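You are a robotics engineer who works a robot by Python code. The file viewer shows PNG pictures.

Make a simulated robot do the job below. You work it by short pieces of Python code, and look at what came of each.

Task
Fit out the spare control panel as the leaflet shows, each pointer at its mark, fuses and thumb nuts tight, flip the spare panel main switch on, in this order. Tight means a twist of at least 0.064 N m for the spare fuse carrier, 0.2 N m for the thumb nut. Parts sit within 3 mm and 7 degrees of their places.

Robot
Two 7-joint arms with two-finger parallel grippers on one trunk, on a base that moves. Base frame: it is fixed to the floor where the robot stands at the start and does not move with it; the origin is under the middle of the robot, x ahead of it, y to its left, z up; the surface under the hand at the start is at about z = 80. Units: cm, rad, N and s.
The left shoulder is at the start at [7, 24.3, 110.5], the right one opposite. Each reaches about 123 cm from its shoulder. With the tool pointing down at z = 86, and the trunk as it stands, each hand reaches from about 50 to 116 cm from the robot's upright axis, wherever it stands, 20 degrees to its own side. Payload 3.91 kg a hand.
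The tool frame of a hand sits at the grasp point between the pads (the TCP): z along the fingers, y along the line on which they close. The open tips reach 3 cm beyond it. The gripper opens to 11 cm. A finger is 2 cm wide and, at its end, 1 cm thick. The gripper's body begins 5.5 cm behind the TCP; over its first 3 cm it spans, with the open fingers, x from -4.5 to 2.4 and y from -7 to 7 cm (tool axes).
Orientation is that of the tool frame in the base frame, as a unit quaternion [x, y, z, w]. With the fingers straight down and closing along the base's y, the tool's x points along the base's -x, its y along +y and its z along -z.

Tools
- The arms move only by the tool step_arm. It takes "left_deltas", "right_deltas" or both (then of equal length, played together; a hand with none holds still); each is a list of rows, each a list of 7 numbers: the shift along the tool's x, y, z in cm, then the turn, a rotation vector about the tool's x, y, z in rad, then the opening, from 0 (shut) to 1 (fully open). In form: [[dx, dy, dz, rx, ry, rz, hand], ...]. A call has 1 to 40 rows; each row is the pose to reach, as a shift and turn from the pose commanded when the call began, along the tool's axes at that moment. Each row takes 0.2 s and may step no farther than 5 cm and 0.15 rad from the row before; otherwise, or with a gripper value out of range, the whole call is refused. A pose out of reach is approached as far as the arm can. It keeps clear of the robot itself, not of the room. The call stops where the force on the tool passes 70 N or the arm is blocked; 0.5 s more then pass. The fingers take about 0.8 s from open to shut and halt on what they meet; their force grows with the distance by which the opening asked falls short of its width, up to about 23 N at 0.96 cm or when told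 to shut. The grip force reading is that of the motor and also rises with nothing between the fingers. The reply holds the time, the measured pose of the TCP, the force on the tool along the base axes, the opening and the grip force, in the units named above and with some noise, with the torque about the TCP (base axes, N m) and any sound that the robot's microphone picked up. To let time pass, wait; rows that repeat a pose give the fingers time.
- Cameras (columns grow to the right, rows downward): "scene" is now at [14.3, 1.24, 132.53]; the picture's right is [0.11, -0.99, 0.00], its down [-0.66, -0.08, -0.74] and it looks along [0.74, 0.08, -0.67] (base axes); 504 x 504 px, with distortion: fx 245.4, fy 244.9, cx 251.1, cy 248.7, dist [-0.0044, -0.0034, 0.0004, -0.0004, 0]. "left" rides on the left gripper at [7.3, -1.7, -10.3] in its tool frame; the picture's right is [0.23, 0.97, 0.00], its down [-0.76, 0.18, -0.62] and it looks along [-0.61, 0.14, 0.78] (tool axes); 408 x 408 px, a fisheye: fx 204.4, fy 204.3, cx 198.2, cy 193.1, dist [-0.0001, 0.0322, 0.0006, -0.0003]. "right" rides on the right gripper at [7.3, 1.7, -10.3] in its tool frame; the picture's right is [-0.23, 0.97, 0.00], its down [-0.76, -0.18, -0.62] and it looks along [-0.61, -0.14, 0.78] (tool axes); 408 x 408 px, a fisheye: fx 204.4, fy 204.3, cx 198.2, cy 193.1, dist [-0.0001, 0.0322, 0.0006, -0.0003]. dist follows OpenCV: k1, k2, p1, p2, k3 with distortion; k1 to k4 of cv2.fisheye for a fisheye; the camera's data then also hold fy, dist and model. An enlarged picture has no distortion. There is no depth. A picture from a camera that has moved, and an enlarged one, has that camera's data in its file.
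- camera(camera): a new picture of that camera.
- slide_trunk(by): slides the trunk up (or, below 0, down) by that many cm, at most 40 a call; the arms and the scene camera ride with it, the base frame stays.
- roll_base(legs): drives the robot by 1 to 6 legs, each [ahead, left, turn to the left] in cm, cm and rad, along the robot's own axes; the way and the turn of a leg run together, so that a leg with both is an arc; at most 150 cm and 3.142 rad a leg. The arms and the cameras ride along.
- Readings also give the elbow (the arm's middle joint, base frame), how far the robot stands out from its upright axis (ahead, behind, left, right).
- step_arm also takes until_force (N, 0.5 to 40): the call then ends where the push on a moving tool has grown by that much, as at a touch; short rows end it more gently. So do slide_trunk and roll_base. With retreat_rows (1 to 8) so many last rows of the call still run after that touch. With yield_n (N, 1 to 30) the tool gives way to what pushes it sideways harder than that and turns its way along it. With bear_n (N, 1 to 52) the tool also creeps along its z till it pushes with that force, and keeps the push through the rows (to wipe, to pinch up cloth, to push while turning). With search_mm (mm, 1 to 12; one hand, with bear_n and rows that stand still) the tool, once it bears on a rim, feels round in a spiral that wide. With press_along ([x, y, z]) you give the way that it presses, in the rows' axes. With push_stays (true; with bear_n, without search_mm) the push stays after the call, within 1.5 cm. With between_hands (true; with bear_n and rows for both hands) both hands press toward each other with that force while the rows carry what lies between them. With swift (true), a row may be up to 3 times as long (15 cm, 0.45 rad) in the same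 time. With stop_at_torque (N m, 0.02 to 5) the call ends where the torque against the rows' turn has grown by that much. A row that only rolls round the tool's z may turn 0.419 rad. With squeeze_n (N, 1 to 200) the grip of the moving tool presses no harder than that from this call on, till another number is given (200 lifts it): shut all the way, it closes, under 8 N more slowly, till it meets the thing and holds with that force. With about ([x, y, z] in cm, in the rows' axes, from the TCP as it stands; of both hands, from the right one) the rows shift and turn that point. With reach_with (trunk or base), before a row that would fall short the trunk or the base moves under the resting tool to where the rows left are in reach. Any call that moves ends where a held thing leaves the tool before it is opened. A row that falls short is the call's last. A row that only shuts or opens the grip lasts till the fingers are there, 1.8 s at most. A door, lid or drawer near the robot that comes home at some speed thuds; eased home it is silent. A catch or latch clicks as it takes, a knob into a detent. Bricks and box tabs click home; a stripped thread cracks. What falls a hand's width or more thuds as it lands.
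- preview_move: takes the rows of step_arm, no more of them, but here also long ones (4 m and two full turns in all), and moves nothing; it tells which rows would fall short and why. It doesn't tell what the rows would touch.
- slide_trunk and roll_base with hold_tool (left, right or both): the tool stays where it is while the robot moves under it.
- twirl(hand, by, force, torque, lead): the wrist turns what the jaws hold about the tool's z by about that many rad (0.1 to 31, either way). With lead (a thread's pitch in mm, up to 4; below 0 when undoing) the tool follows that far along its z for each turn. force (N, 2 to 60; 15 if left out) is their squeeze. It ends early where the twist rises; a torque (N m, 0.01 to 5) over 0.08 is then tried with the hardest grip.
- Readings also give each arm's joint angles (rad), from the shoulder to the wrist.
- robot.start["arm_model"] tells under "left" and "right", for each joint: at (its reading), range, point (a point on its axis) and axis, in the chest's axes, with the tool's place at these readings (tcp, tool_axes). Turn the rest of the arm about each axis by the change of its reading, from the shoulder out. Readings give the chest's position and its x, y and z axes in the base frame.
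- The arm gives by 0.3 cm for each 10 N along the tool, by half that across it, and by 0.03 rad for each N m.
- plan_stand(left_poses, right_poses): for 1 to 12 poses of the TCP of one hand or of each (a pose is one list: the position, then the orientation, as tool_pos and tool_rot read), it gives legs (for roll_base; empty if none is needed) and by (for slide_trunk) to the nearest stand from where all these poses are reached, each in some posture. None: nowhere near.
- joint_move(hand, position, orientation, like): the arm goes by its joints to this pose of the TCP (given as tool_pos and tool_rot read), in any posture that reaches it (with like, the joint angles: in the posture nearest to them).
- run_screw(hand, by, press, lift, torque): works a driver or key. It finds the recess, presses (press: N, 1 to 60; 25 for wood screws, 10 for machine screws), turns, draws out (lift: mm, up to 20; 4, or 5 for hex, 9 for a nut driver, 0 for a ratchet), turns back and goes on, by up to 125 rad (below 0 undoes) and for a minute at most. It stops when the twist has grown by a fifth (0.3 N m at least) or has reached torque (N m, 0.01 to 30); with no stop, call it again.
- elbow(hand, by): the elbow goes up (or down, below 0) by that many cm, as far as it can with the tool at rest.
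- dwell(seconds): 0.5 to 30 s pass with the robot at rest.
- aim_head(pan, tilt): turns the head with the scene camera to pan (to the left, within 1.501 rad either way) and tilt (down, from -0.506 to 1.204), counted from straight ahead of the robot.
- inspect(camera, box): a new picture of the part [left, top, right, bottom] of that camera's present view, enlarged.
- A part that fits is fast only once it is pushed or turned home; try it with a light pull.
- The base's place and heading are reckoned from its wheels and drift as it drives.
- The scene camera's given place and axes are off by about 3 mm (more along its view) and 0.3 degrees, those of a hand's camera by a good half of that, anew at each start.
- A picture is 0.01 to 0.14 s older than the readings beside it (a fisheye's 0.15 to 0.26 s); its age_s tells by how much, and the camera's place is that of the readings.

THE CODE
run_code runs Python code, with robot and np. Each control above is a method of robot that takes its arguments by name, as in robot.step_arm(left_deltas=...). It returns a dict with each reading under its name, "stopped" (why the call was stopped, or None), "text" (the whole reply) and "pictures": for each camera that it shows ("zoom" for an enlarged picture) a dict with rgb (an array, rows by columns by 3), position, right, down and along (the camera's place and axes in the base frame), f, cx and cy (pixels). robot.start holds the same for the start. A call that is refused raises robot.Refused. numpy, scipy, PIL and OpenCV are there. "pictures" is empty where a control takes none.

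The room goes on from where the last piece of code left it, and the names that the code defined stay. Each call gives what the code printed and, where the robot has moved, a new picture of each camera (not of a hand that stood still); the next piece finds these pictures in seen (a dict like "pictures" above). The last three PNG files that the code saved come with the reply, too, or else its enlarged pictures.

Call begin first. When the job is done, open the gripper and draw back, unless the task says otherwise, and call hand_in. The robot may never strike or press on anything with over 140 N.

Request:
begin()

```text
The code runs in /workdir/runs/start0.
time: 0.0
left_tool_pos: [58.59, 38.92, 119.74]
left_tool_rot: [0.0, 1.0, -0.001, -0.002]
left_contact_force: [0.6, 0.2, 0.3]
left_wrist_torque: [0.0, 0.02, 0.02]
left_finger_gap: 11.01
left_gripper_force: 0.1
left_joint angles: [1.777, 1.196, -1.208, 2.066, 1.92, -2.009, 0.962]
left_elbow: [29.15, 73.59, 116.6]
right_tool_pos: [62.17, -15.85, 119.54]
right_tool_rot: [0.0, 1.0, -0.001, -0.001]
right_contact_force: [-0.6, 0.3, -0.2]
right_wrist_torque: [-0.02, 0.04, 0.04]
right_finger_gap: 11.01
right_gripper_force: 0.0
right_joint angles: [1.67, 0.757, -1.105, 2.025, -1.255, 2.007, -1.787]
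right_elbow: [48.04, -58.93, 116.34]
trunk travel left (down, up): [-55.0, 39.0]
robot x, y, heading: [0.2, 0.34, 0.004]
stands out: [67.6, 27.0, 82.6, 68.0]
chest position: [0.87, 0.28, 110.84]
chest axes: [[1.0, 0.0, -0.0073], [-0.0001, 1.0, -0.0021], [0.0073, 0.0021, 1.0]]
head pan, tilt: [0.115, 0.724]
at 0 s; pictures: scene, right, left
```

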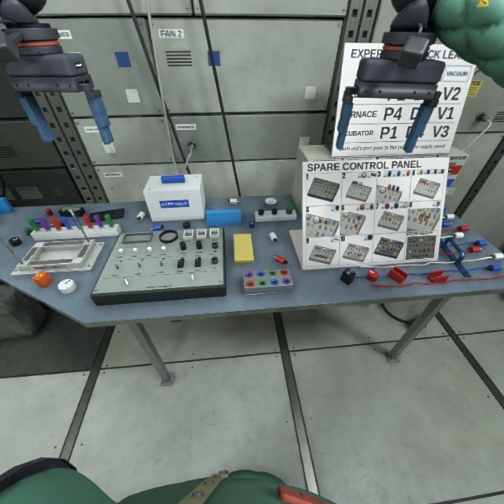

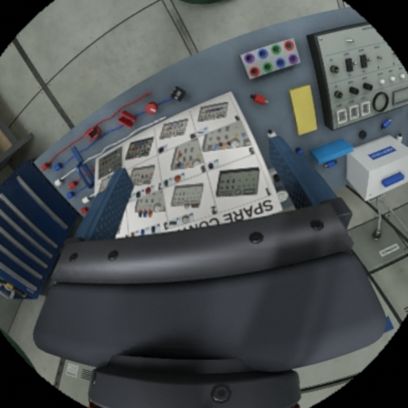

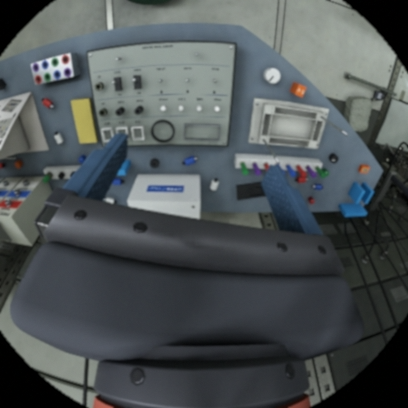

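```python
from PIL import Image
import cv2, os
def save(pic,name,scale=1):
    im=Image.fromarray(pic['rgb'] if isinstance(pic,dict) else pic)
    if scale!=1: im=im.resize((int(im.width*scale),int(im.height*scale)),Image.LANCZOS)
    im.save(name)
r=robot.inspect(camera='scene',box=[295,145,455,275]);print(r['text']);save(r['pictures']['zoom'],'a.png')
print({k:(v if k!='rgb' else v.shape) for k,v in r['pictures']['zoom'].items()})
r=robot.inspect(camera='scene',box=[85,190,245,320]);save(r['pictures']['zoom'],'b.png')
print(robot.start.keys())
print(robot.start['arm_model'])
```

```text
3.12 times; it has an f, cx and cy of its own
{'position': array([ 14.3 ,   1.24, 132.53]), 'right': array([ 0.1143, -0.9935,  0.0013]), 'down': array([-0.6642, -0.0773, -0.7436]), 'along': array([ 0.7388,  0.0841, -0.6687]), 'f': 765.2, 'cx': -137.0, 'cy': 374.1, 'age_s': 0.02, 'rgb': (504, 504, 3)}
dict_keys(['stopped', 'text', 'time', 'left_tool_pos', 'left_tool_rot', 'left_contact_force', 'left_wrist_torque', 'left_finger_gap', 'left_gripper_force', 'left_joint angles', 'left_elbow', 'right_tool_pos', 'right_tool_rot', 'right_contact_force', 'right_wrist_torque', 'right_finger_gap', 'right_gripper_force', 'right_joint angles', 'right_elbow', 'trunk travel left (down, up)', 'robot x, y, heading', 'stands out', 'chest position', 'chest axes', 'head pan, tilt', 'pictures', 'arm_model'])
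{'left': {'at': [1.77605, 1.19625, -1.20724, 2.06577, 1.92021, -2.00922, 0.96185], 'range': [[-1.15192, 2.96706], [-0.40143, 2.56563], [-2.56563, 2.56563], [0.03491, 2.51327], [-2.86234, 2.86234], [-2.00713, 2.00713], [-3.00197, 3.00197]], 'point': [[6.2, 15.36, -0.27], [6.2, 24.02, -0.25], [12.0, 39.11, 1.04], [28.42, 73.07, 6.0], [39.14, 63.62, 14.05], [56.53, 38.36, 28.61], [56.61, 38.38, 23.11]], 'axis': [[0.0, -1.0, -0.0021], [-0.2109, -0.0021, 0.9775], [-0.3577, -0.9305, -0.0791], [0.5205, -0.1283, -0.8441], [-0.5124, 0.7439, -0.429], [-0.82, -0.5723, -0.013], [-0.0136, -0.0033, 0.9999]], 'slides': [False, False, False, False, False, False, False], 'tcp': [56.79, 38.43, 9.61], 'tool_axes': [[-0.9999, -0.0003, -0.0136], [-0.0003, 1.0, 0.0033], [0.0136, 0.0033, -0.9999]]}, 'right': {'at': [1.66941, 0.75835, -1.10444, 2.02458, -1.25472, 2.00765, -1.78774], 'range': [[-1.15192, 2.96706], [-0.40143, 2.56563], [-2.56563, 2.56563], [0.03491, 2.51327], [-2.86234, 2.86234], [-2.00713, 2.00713], [-3.00197, 3.00197]], 'point': [[6.2, -15.82, -0.33], [6.2, -24.48, -0.35], [17.91, -35.64, 0.87], [47.33, -59.28, 5.63], [53.69, -46.41, 13.56], [60.14, -16.42, 28.1], [60.21, -16.4, 22.6]], 'axis': [[0.0, -1.0, -0.0021], [0.1057, 0.0021, -0.9944], [0.7219, -0.6879, 0.0753], [-0.4019, -0.3282, 0.8548], [0.1898, 0.8834, 0.4284], [-0.9763, 0.2159, -0.0126], [0.0136, 0.0031, -0.9999]], 'slides': [False, False, False, False, False, False, False], 'tcp': [60.39, -16.36, 9.1], 'tool_axes': [[-0.9999, 0.0006, -0.0136], [0.0006, 1.0, 0.0031], [0.0136, 0.0031, -0.9999]]}}
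at 0 s; pictures: a.png, b.png
```

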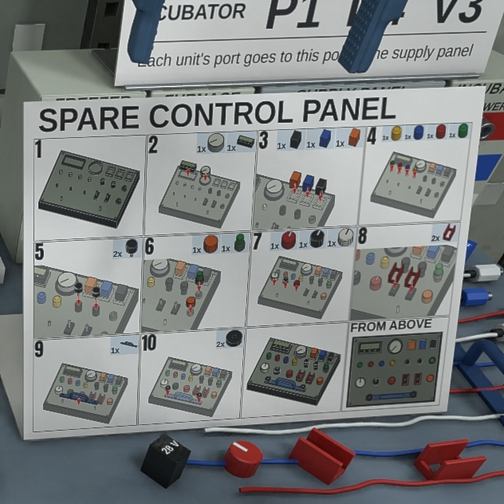

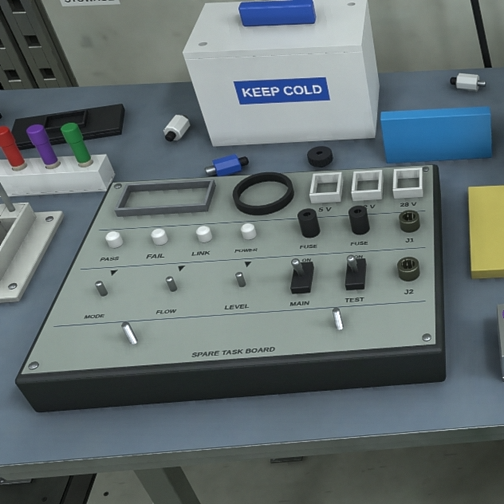

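```python
def zoom(cam,box,name,scale=2):
    r=robot.inspect(camera=cam,box=box); p=r['pictures']['zoom']; save(p,name,scale); return p
zoom('scene',[300,165,380,245],'a.png')
zoom('scene',[370,165,450,245],'b.png')
zoom('scene',[300,200,380,280],'c.png')
```

```text
at 0 s; pictures: a.png, b.png, c.png
```

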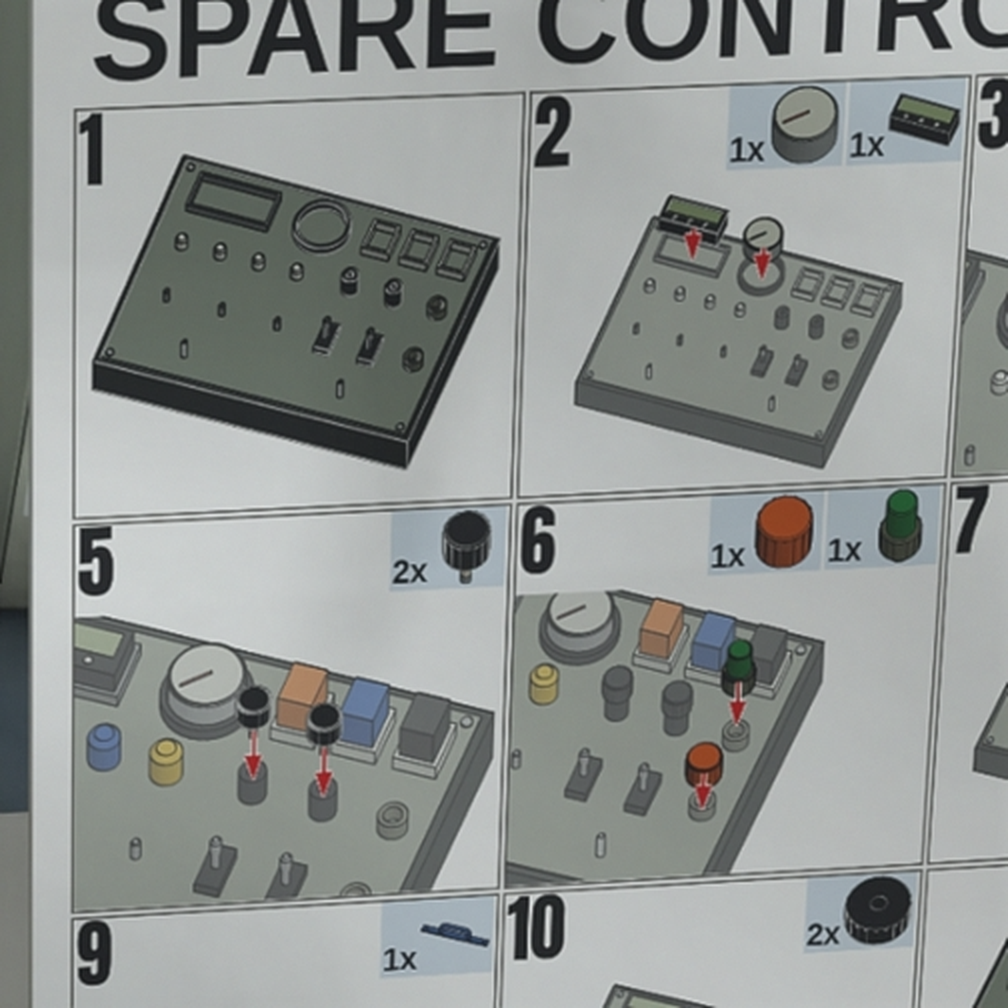

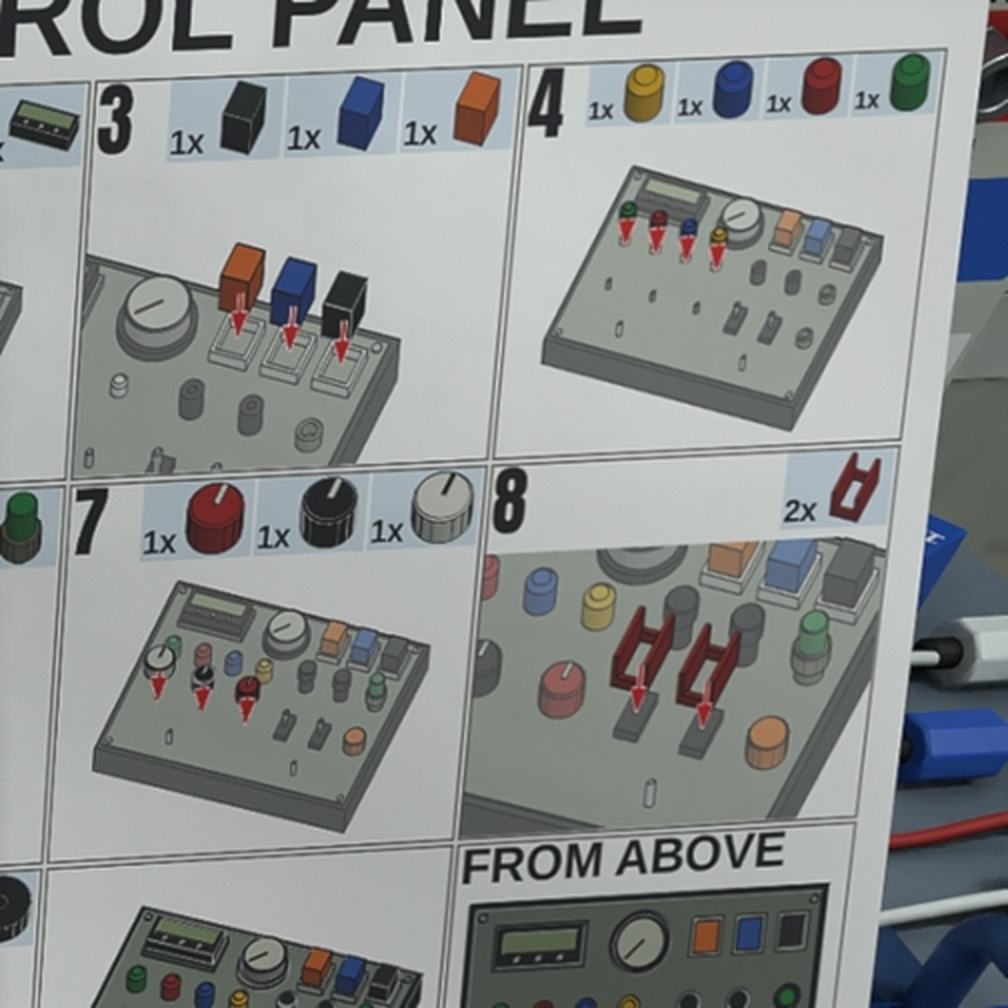

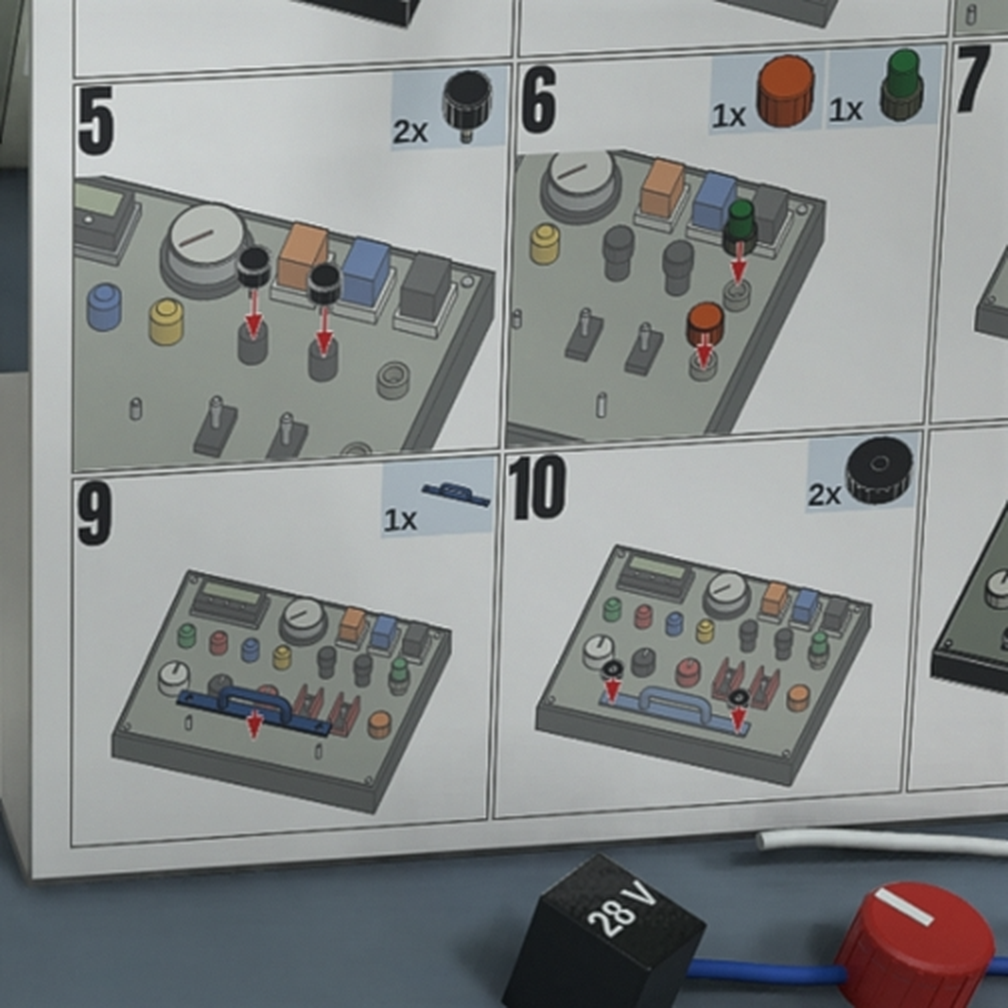

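```python
zoom('scene',[370,200,450,280],'a.png')
zoom('scene',[0,185,130,315],'b.png')
zoom('scene',[385,190,504,309],'c.png')
```

```text
at 0 s; pictures: a.png, b.png, c.png
```

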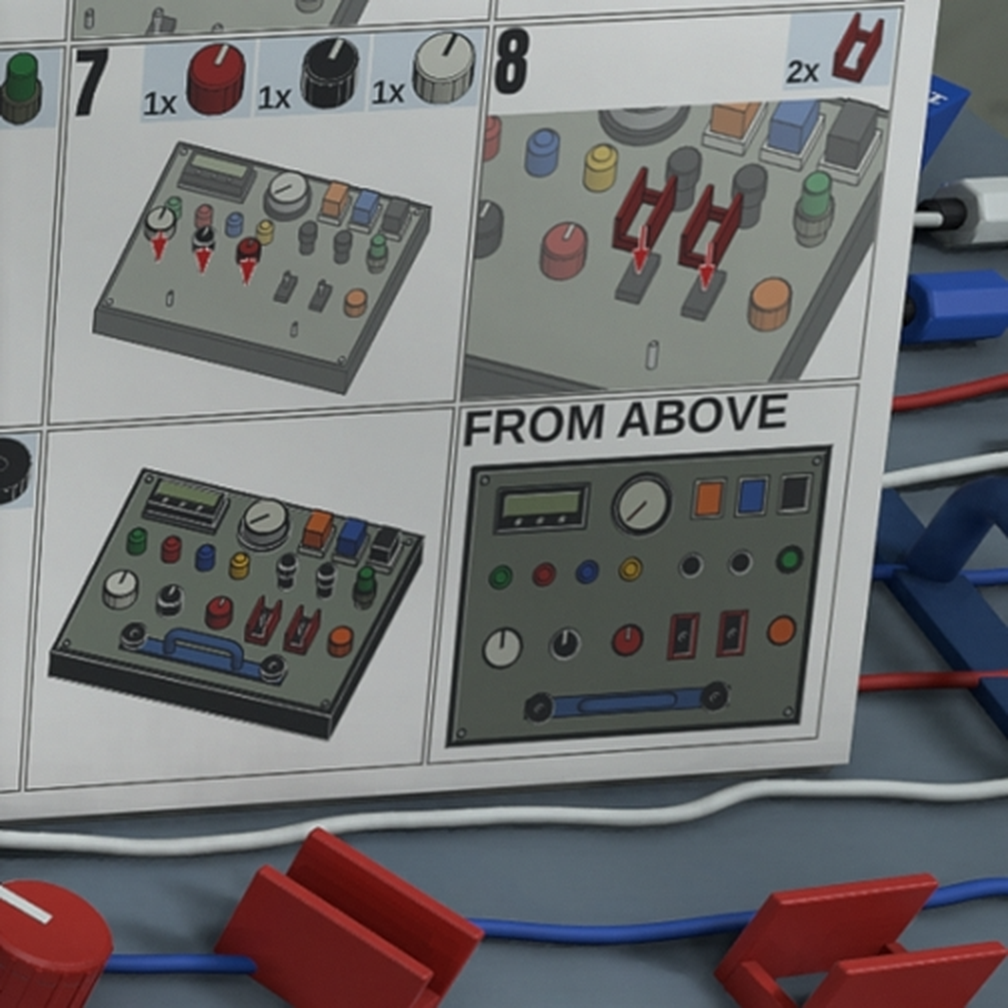

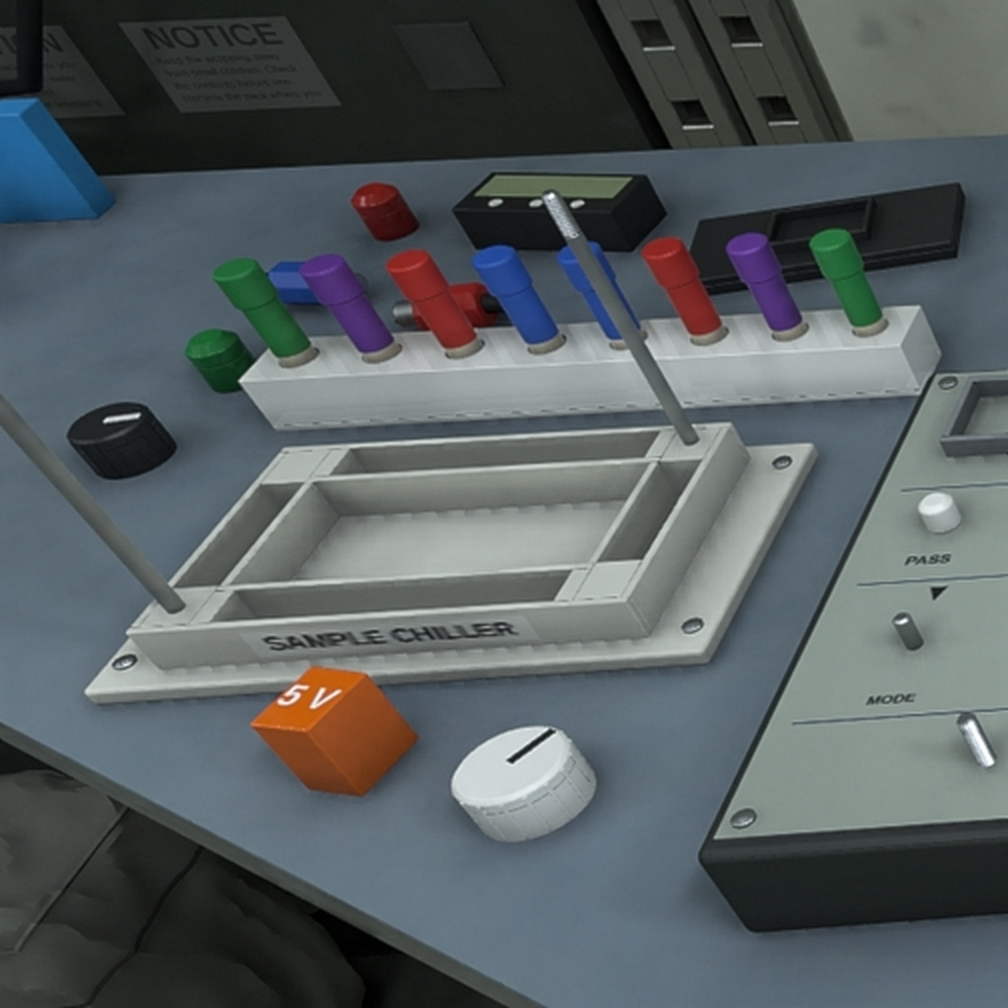

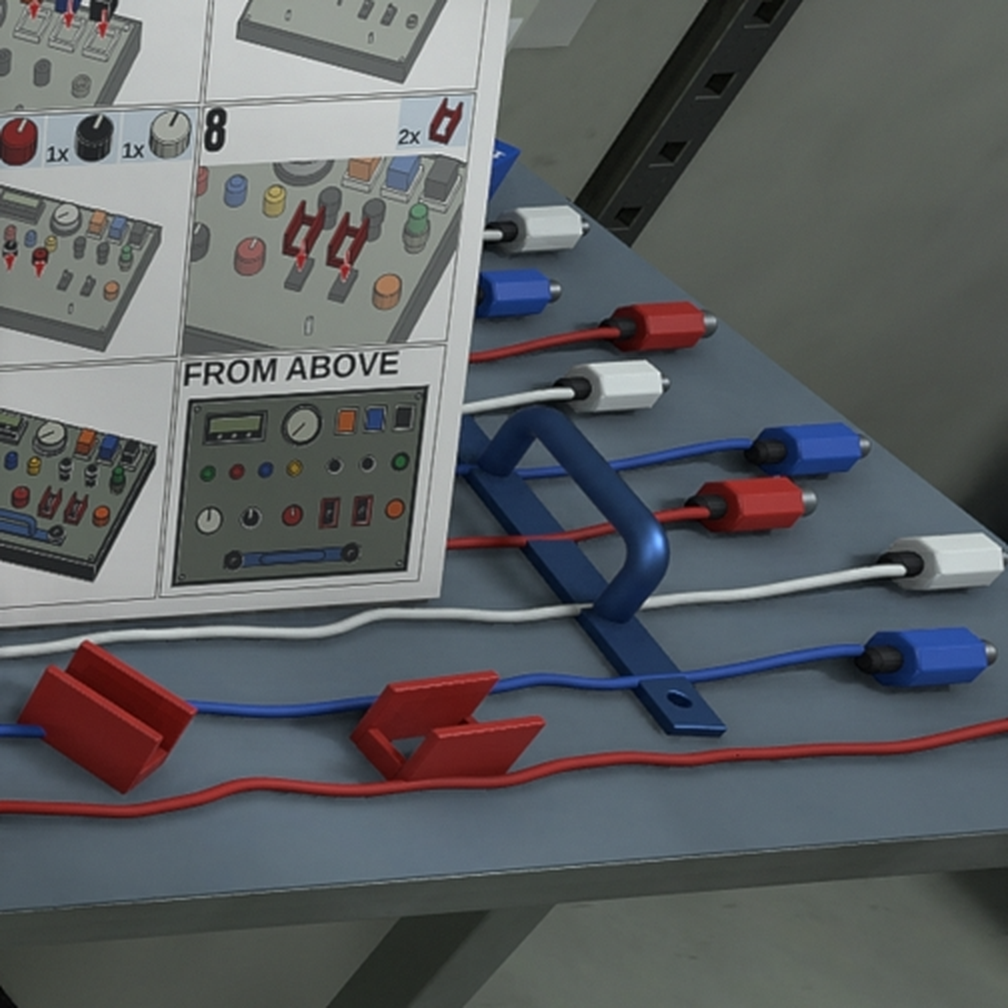

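```python
import time
r=robot.aim_head(pan=0.75,tilt=0.6);print(r['text'])
r=robot.camera(camera='scene');save(r['pictures']['scene'],'a.png',2);SL=r['pictures']['scene']
r=robot.aim_head(pan=-0.6,tilt=0.6)
r=robot.camera(camera='scene');save(r['pictures']['scene'],'b.png',2);SR=r['pictures']['scene']
print({k:(v if k!='rgb' else v.shape) for k,v in SR.items()})
```

```text
time: 1.4
left_tool_pos: [58.59, 38.95, 119.72]
left_tool_rot: [0.0, 1.0, -0.001, -0.002]
left_contact_force: [-0.6, 1.0, -0.5]
left_wrist_torque: [0.0, 0.04, 0.01]
left_finger_gap: 11.01
left_gripper_force: 0.0
left_joint angles: [1.775, 1.197, -1.208, 2.065, 1.922, -2.009, 0.962]
left_elbow: [29.27, 73.19, 116.55]
right_tool_pos: [62.18, -15.86, 119.55]
right_tool_rot: [0.0, 1.0, -0.001, -0.001]
right_contact_force: [0.5, 0.2, 0.2]
right_wrist_torque: [0.02, -0.02, 0.02]
right_finger_gap: 11.01
right_gripper_force: 0.0
right_joint angles: [1.67, 0.757, -1.105, 2.025, -1.255, 2.009, -1.787]
right_elbow: [48.04, -58.93, 116.34]
trunk travel left (down, up): [-55.0, 39.0]
robot x, y, heading: [0.2, 0.34, 0.004]
stands out: [67.6, 27.0, 82.6, 68.0]
chest position: [0.87, 0.29, 110.84]
chest axes: [[1.0, 0.0001, -0.0072], [-0.0001, 1.0, -0.0021], [0.0072, 0.0021, 1.0]]
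head pan, tilt: [0.752, 0.602]
{'position': array([ 13.26,  -4.72, 133.61]), 'right': array([-0.5652, -0.825 ,  0.0058]), 'down': array([-0.4731,  0.3183, -0.8215]), 'along': array([ 0.6759, -0.4671, -0.5701]), 'f': 245.4, 'cx': 251.1, 'cy': 248.7, 'fy': 244.9, 'dist': array([-0.0044, -0.0034,  0.0004, -0.0004,  0.    ]), 'model': 'radial', 'age_s': 0.028, 'rgb': (504, 504, 3)}
at 3 s; pictures: scene, a.png, b.png
```

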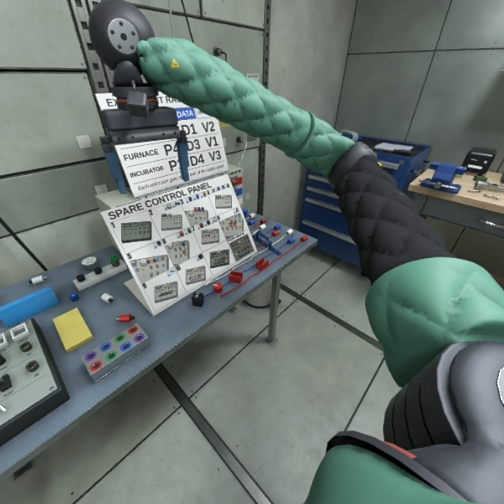

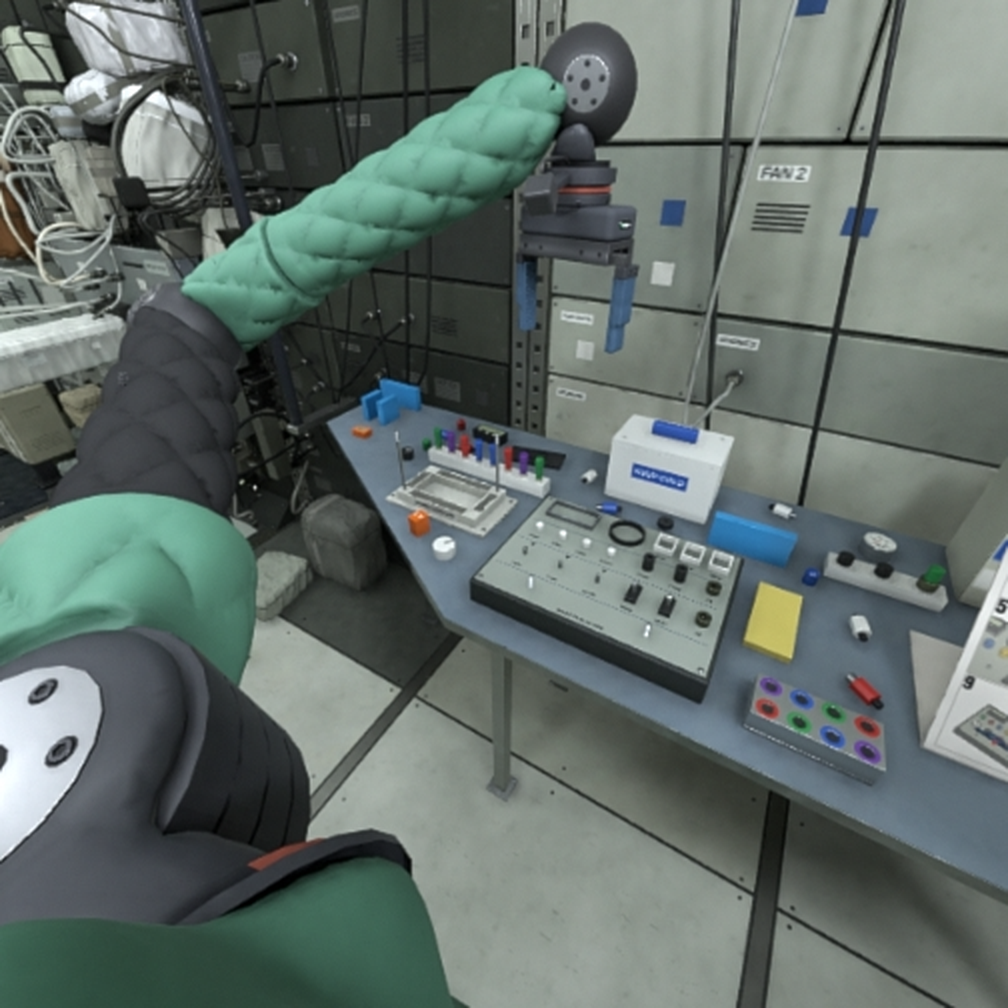

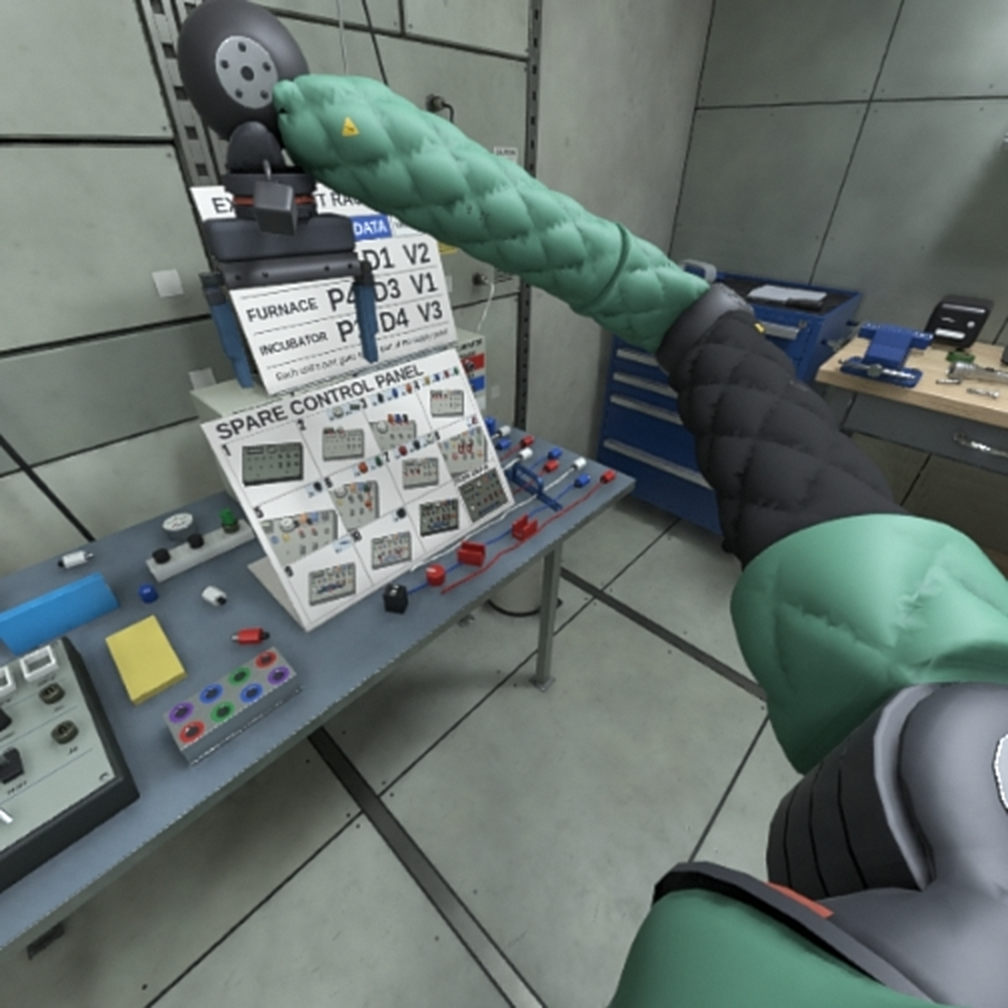

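```python
r=robot.aim_head(pan=0.35,tilt=0.6)
r=robot.camera(camera='scene');S1=r['pictures']['scene']
zoom('scene',[255,205,375,325],'a.png')
zoom('scene',[0,190,120,310],'b.png')
zoom('scene',[140,205,260,325],'c.png')
```

```text
at 5 s; pictures: scene, a.png, b.png, c.png
```

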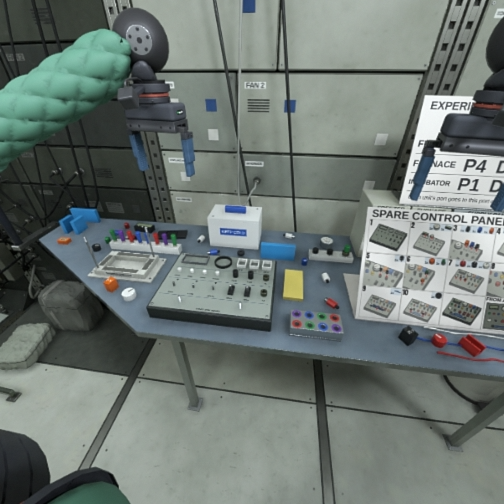

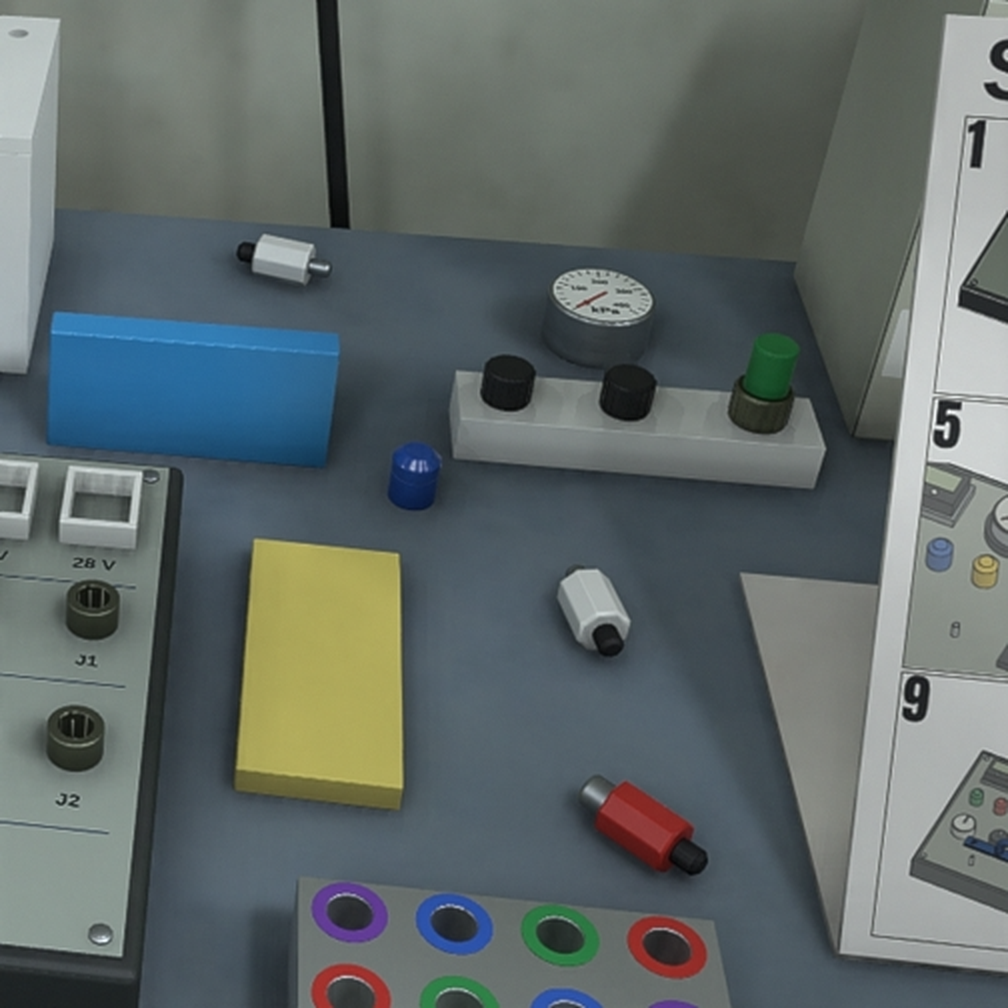

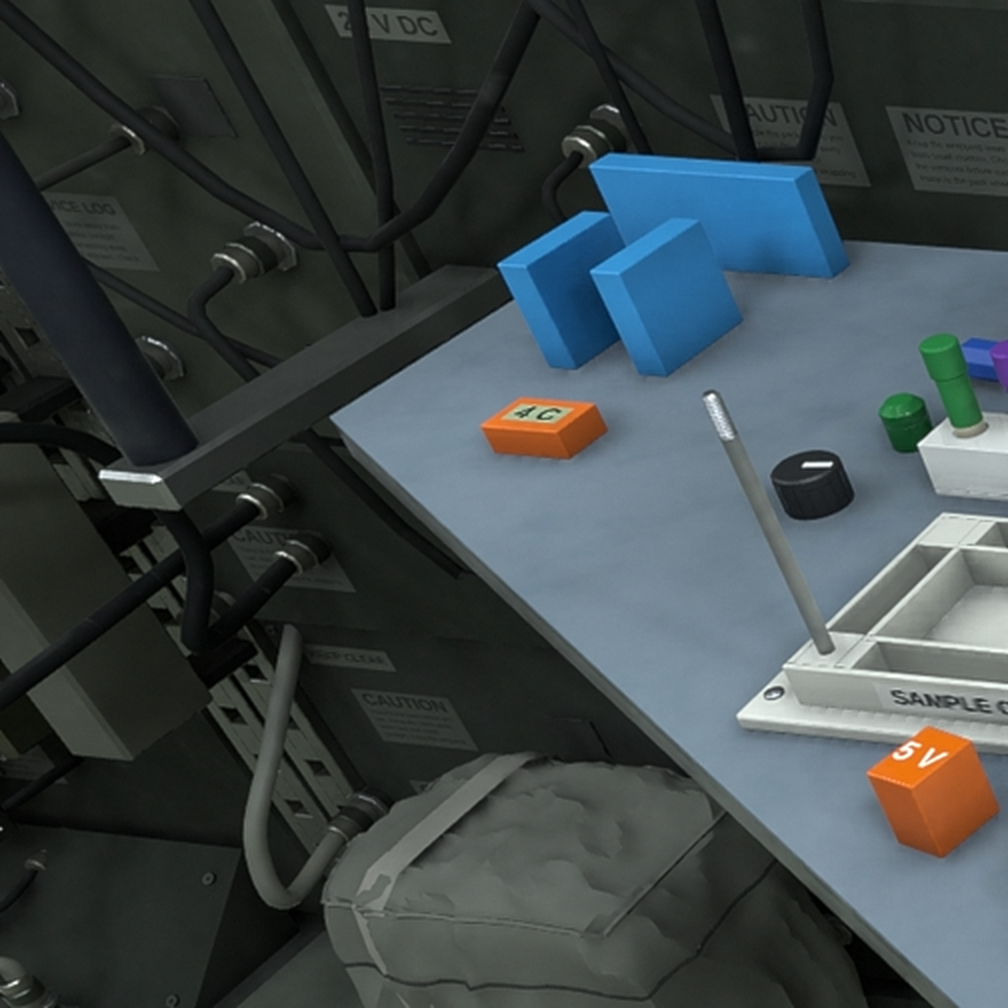

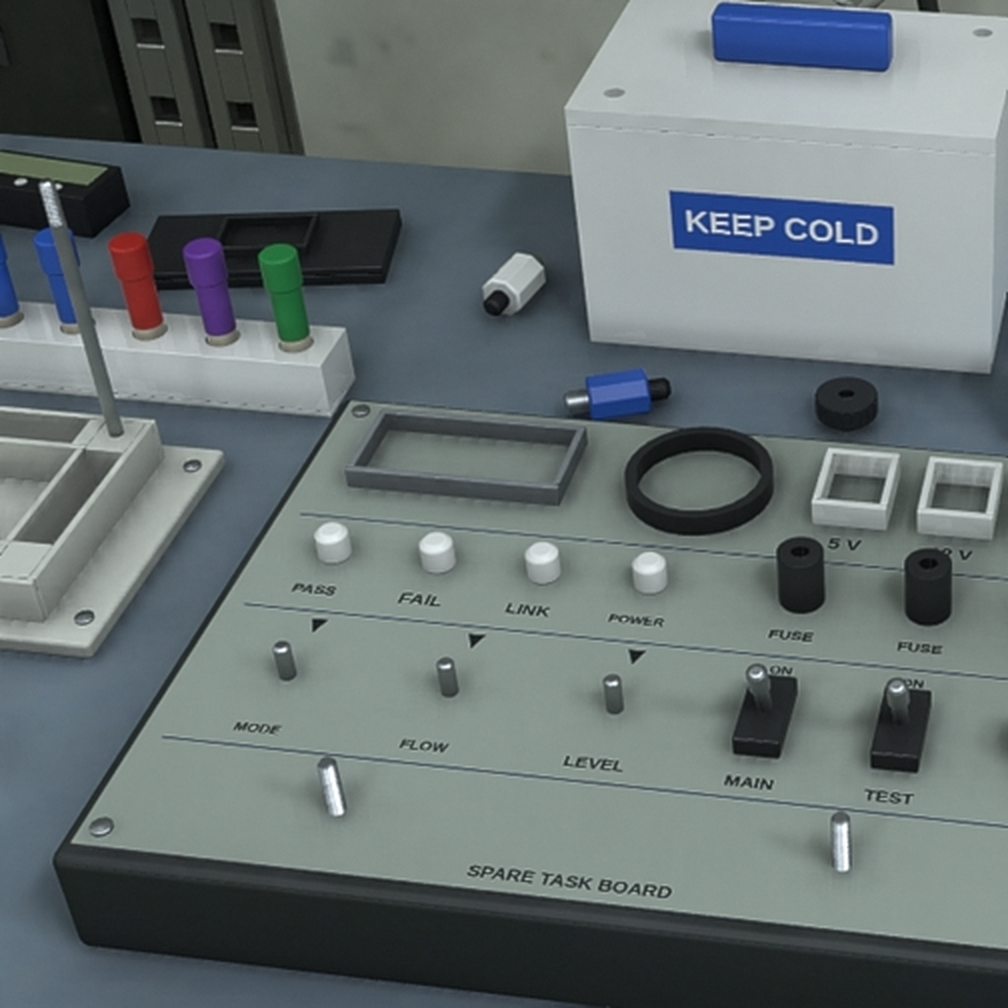

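```python
p=zoom('left',[0,80,110,190],'a.png')
print({k:(v if k!='rgb' else v.shape) for k,v in p.items()})
zoom('left',[100,110,240,250],'b.png')
zoom('left',[230,100,370,240],'c.png')
```

```text
{'position': array([ 51.38,  37.3 , 130.18]), 'right': array([-0.228 ,  0.9737, -0.0014]), 'down': array([0.7623, 0.1795, 0.6218]), 'along': array([ 0.6057,  0.1407, -0.7832]), 'f': 360.8, 'cx': 573.7, 'cy': 370.5, 'age_s': 0.226, 'rgb': (408, 408, 3)}
at 5 s; pictures: a.png, b.png, c.png
```

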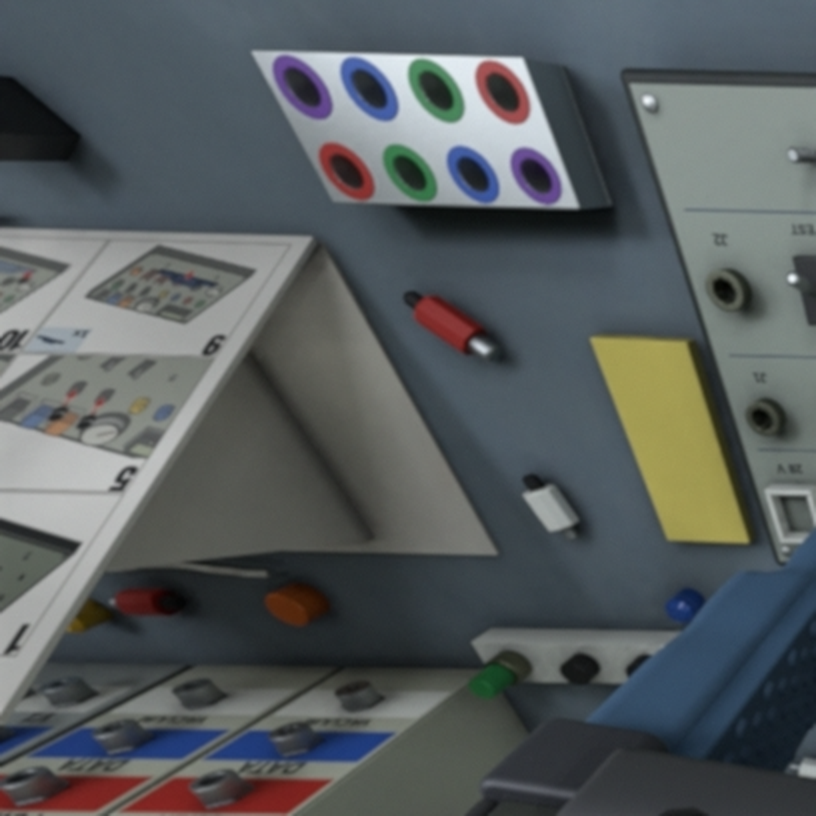

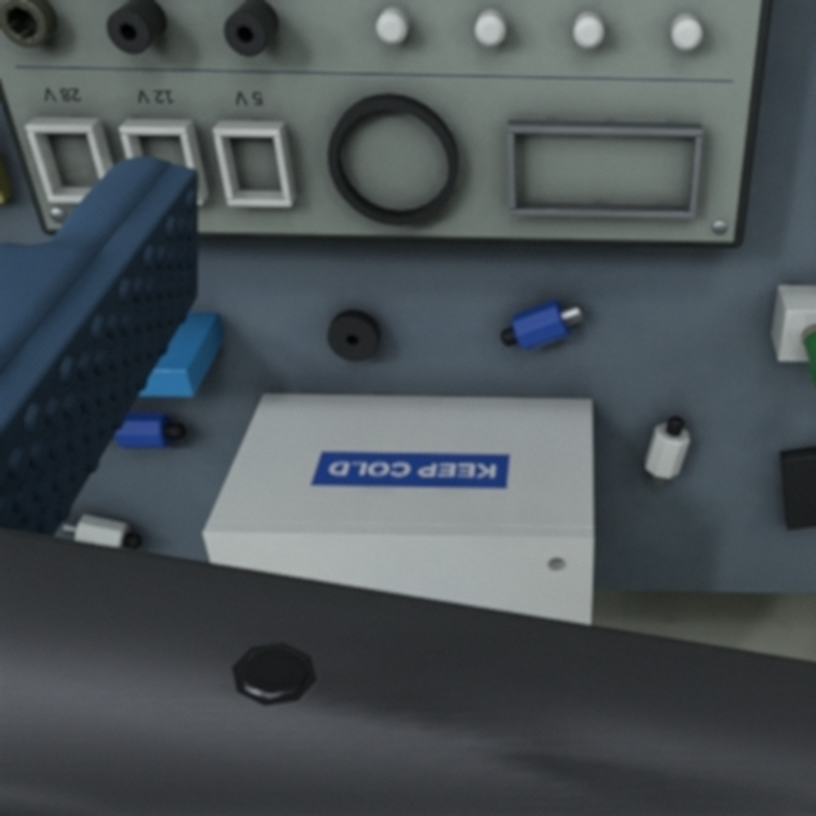

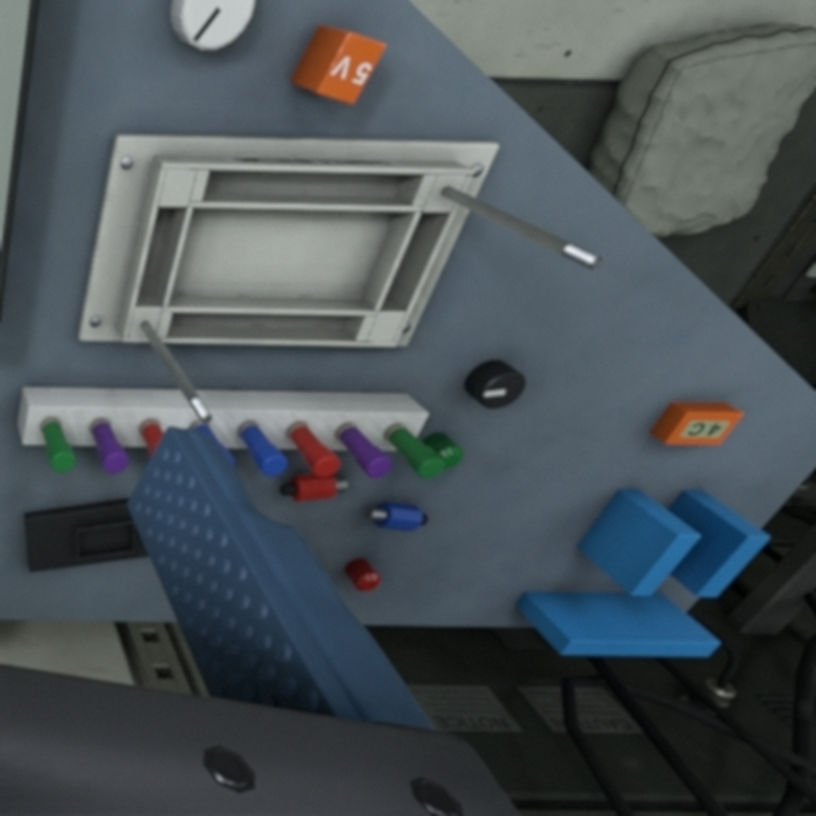

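```python
from scipy.spatial.transform import Rotation as Rot
from scipy.optimize import least_squares
np.set_printoptions(precision=3,suppress=True,linewidth=160)
def camR(p): return np.array([p['right'],p['down'],p['along']],float).T
def ray(p,u,v):
    f=p['f'];fy=p.get('fy',f);K=np.array([[f,0,p['cx']],[0,fy,p['cy']],[0,0,1.]])
    m=p.get('model')
    pt=np.array([[[u,v]]],float)
    if m is None or 'dist' not in p: x=np.array([(u-p['cx'])/f,(v-p['cy'])/fy,1])
    elif m=='radial':
        q=cv2.undistortPoints(pt,K,np.array(p['dist'],float))[0,0];x=np.array([q[0],q[1],1])
    else:
        a=np.array([(u-p['cx'])/f,(v-p['cy'])/fy]);td=np.linalg.norm(a);k=p['dist'];t=td
        for i in range(20):
            t=t-(t*(1+k[0]*t**2+k[1]*t**4+k[2]*t**6+k[3]*t**8)-td)/(1+3*k[0]*t**2+5*k[1]*t**4+7*k[2]*t**6+9*k[3]*t**8)
        x=np.r_[a/max(td,1e-9)*np.sin(t),np.cos(t)]
    d=camR(p)@x;return np.array(p['position'],float),d/np.linalg.norm(d)
def proj(p,P):
    P=np.atleast_2d(np.array(P,float));X=(P-p['position'])@np.linalg.inv(camR(p)).T
    f=p['f'];fy=p.get('fy',f);m=p.get('model')
    if m is None or 'dist' not in p: a=X[:,:2]/X[:,2:]
    elif m=='radial':
        a=X[:,:2]/X[:,2:];k1,k2,p1,p2,k3=p['dist'];r2=(a**2).sum(1);x,y=a.T
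        c=1+k1*r2+k2*r2**2+k3*r2**3
        a=np.c_[x*c+2*p1*x*y+p2*(r2+2*x*x),y*c+p1*(r2+2*y*y)+2*p2*x*y]
    else:
        r=np.linalg.norm(X[:,:2],axis=1);t=np.arctan2(r,X[:,2]);k=p['dist']
        td=t*(1+k[0]*t**2+k[1]*t**4+k[2]*t**6+k[3]*t**8);a=X[:,:2]*(td/np.maximum(r,1e-9))[:,None]
    return np.c_[a[:,0]*f+p['cx'],a[:,1]*fy+p['cy']]
def onz(p,u,v,z):
    o,d=ray(p,u,v);return o+d*(z-o[2])/d[2]
def tri(obs):
    A=np.zeros((3,3));b=np.zeros(3);rs=[ray(*o) for o in obs]
    for o,d in rs:
        M=np.eye(3)-np.outer(d,d);A+=M;b+=M@o
    P=np.linalg.solve(A,b)
    return P,[round(float(np.linalg.norm(np.cross(P-o,d))),3) for o,d in rs]
S0=robot.start['pictures']['scene'];L0=robot.start['pictures']['left'];R0=robot.start['pictures']['right']
print(L0.get('model'),L0.get('dist'))
# table corner, panel screws
print('front-left screw',tri([(S0,96,295),(L0,231.5,46)]))
print('table corner',tri([(S0,88,327),(L0,241,25)]))
print('white knob',tri([(S0,67,284),(L0,272,74)]))
def ortho(p,z,xr,yr,ppc=8):
    xs=np.arange(xr[1],xr[0],-1/ppc);ys=np.arange(yr[1],yr[0],-1/ppc)
    Y,X=np.meshgrid(ys,xs);uv=proj(p,np.c_[X.ravel(),Y.ravel(),np.full(X.size,z)]).astype(np.float32)
    return cv2.remap(p['rgb'],uv[:,0].reshape(X.shape),uv[:,1].reshape(X.shape),cv2.INTER_CUBIC)
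def grid(im,xr,yr,ppc,st=10):
    im=im.copy()
    for x in np.arange(np.ceil(xr[0]/st)*st,xr[1],st):
        v=int(round((xr[1]-x)*ppc));cv2.line(im,(0,v),(im.shape[1],v),(255,255,0),1);cv2.putText(im,'%g'%x,(2,v-2),0,0.45,(255,255,0),1)
    for y in np.arange(np.ceil(yr[0]/st)*st,yr[1],st):
        u=int(round((yr[1]-y)*ppc));cv2.line(im,(u,0),(u,im.shape[0]),(255,255,0),1);cv2.putText(im,'%g'%y,(u+2,12),0,0.45,(255,255,0),1)
    return im
xr=(40,120);yr=(-80,120)
save(grid(ortho(S0,76,xr,yr,7),xr,yr,7),'a.png');save(grid(ortho(L0,76,xr,yr,7),xr,yr,7),'b.png');save(grid(ortho(R0,76,xr,yr,7),xr,yr,7),'c.png')
```

```text
fisheye [-0.     0.032  0.001 -0.   ]
front-left screw (array([47.471, 43.739, 83.018]), [0.216, 0.216])
table corner (array([41.53 , 45.032, 77.496]), [0.08, 0.08])
white knob (array([50.682, 54.651, 81.842]), [0.103, 0.103])
at 5 s; pictures: a.png, b.png, c.png
```

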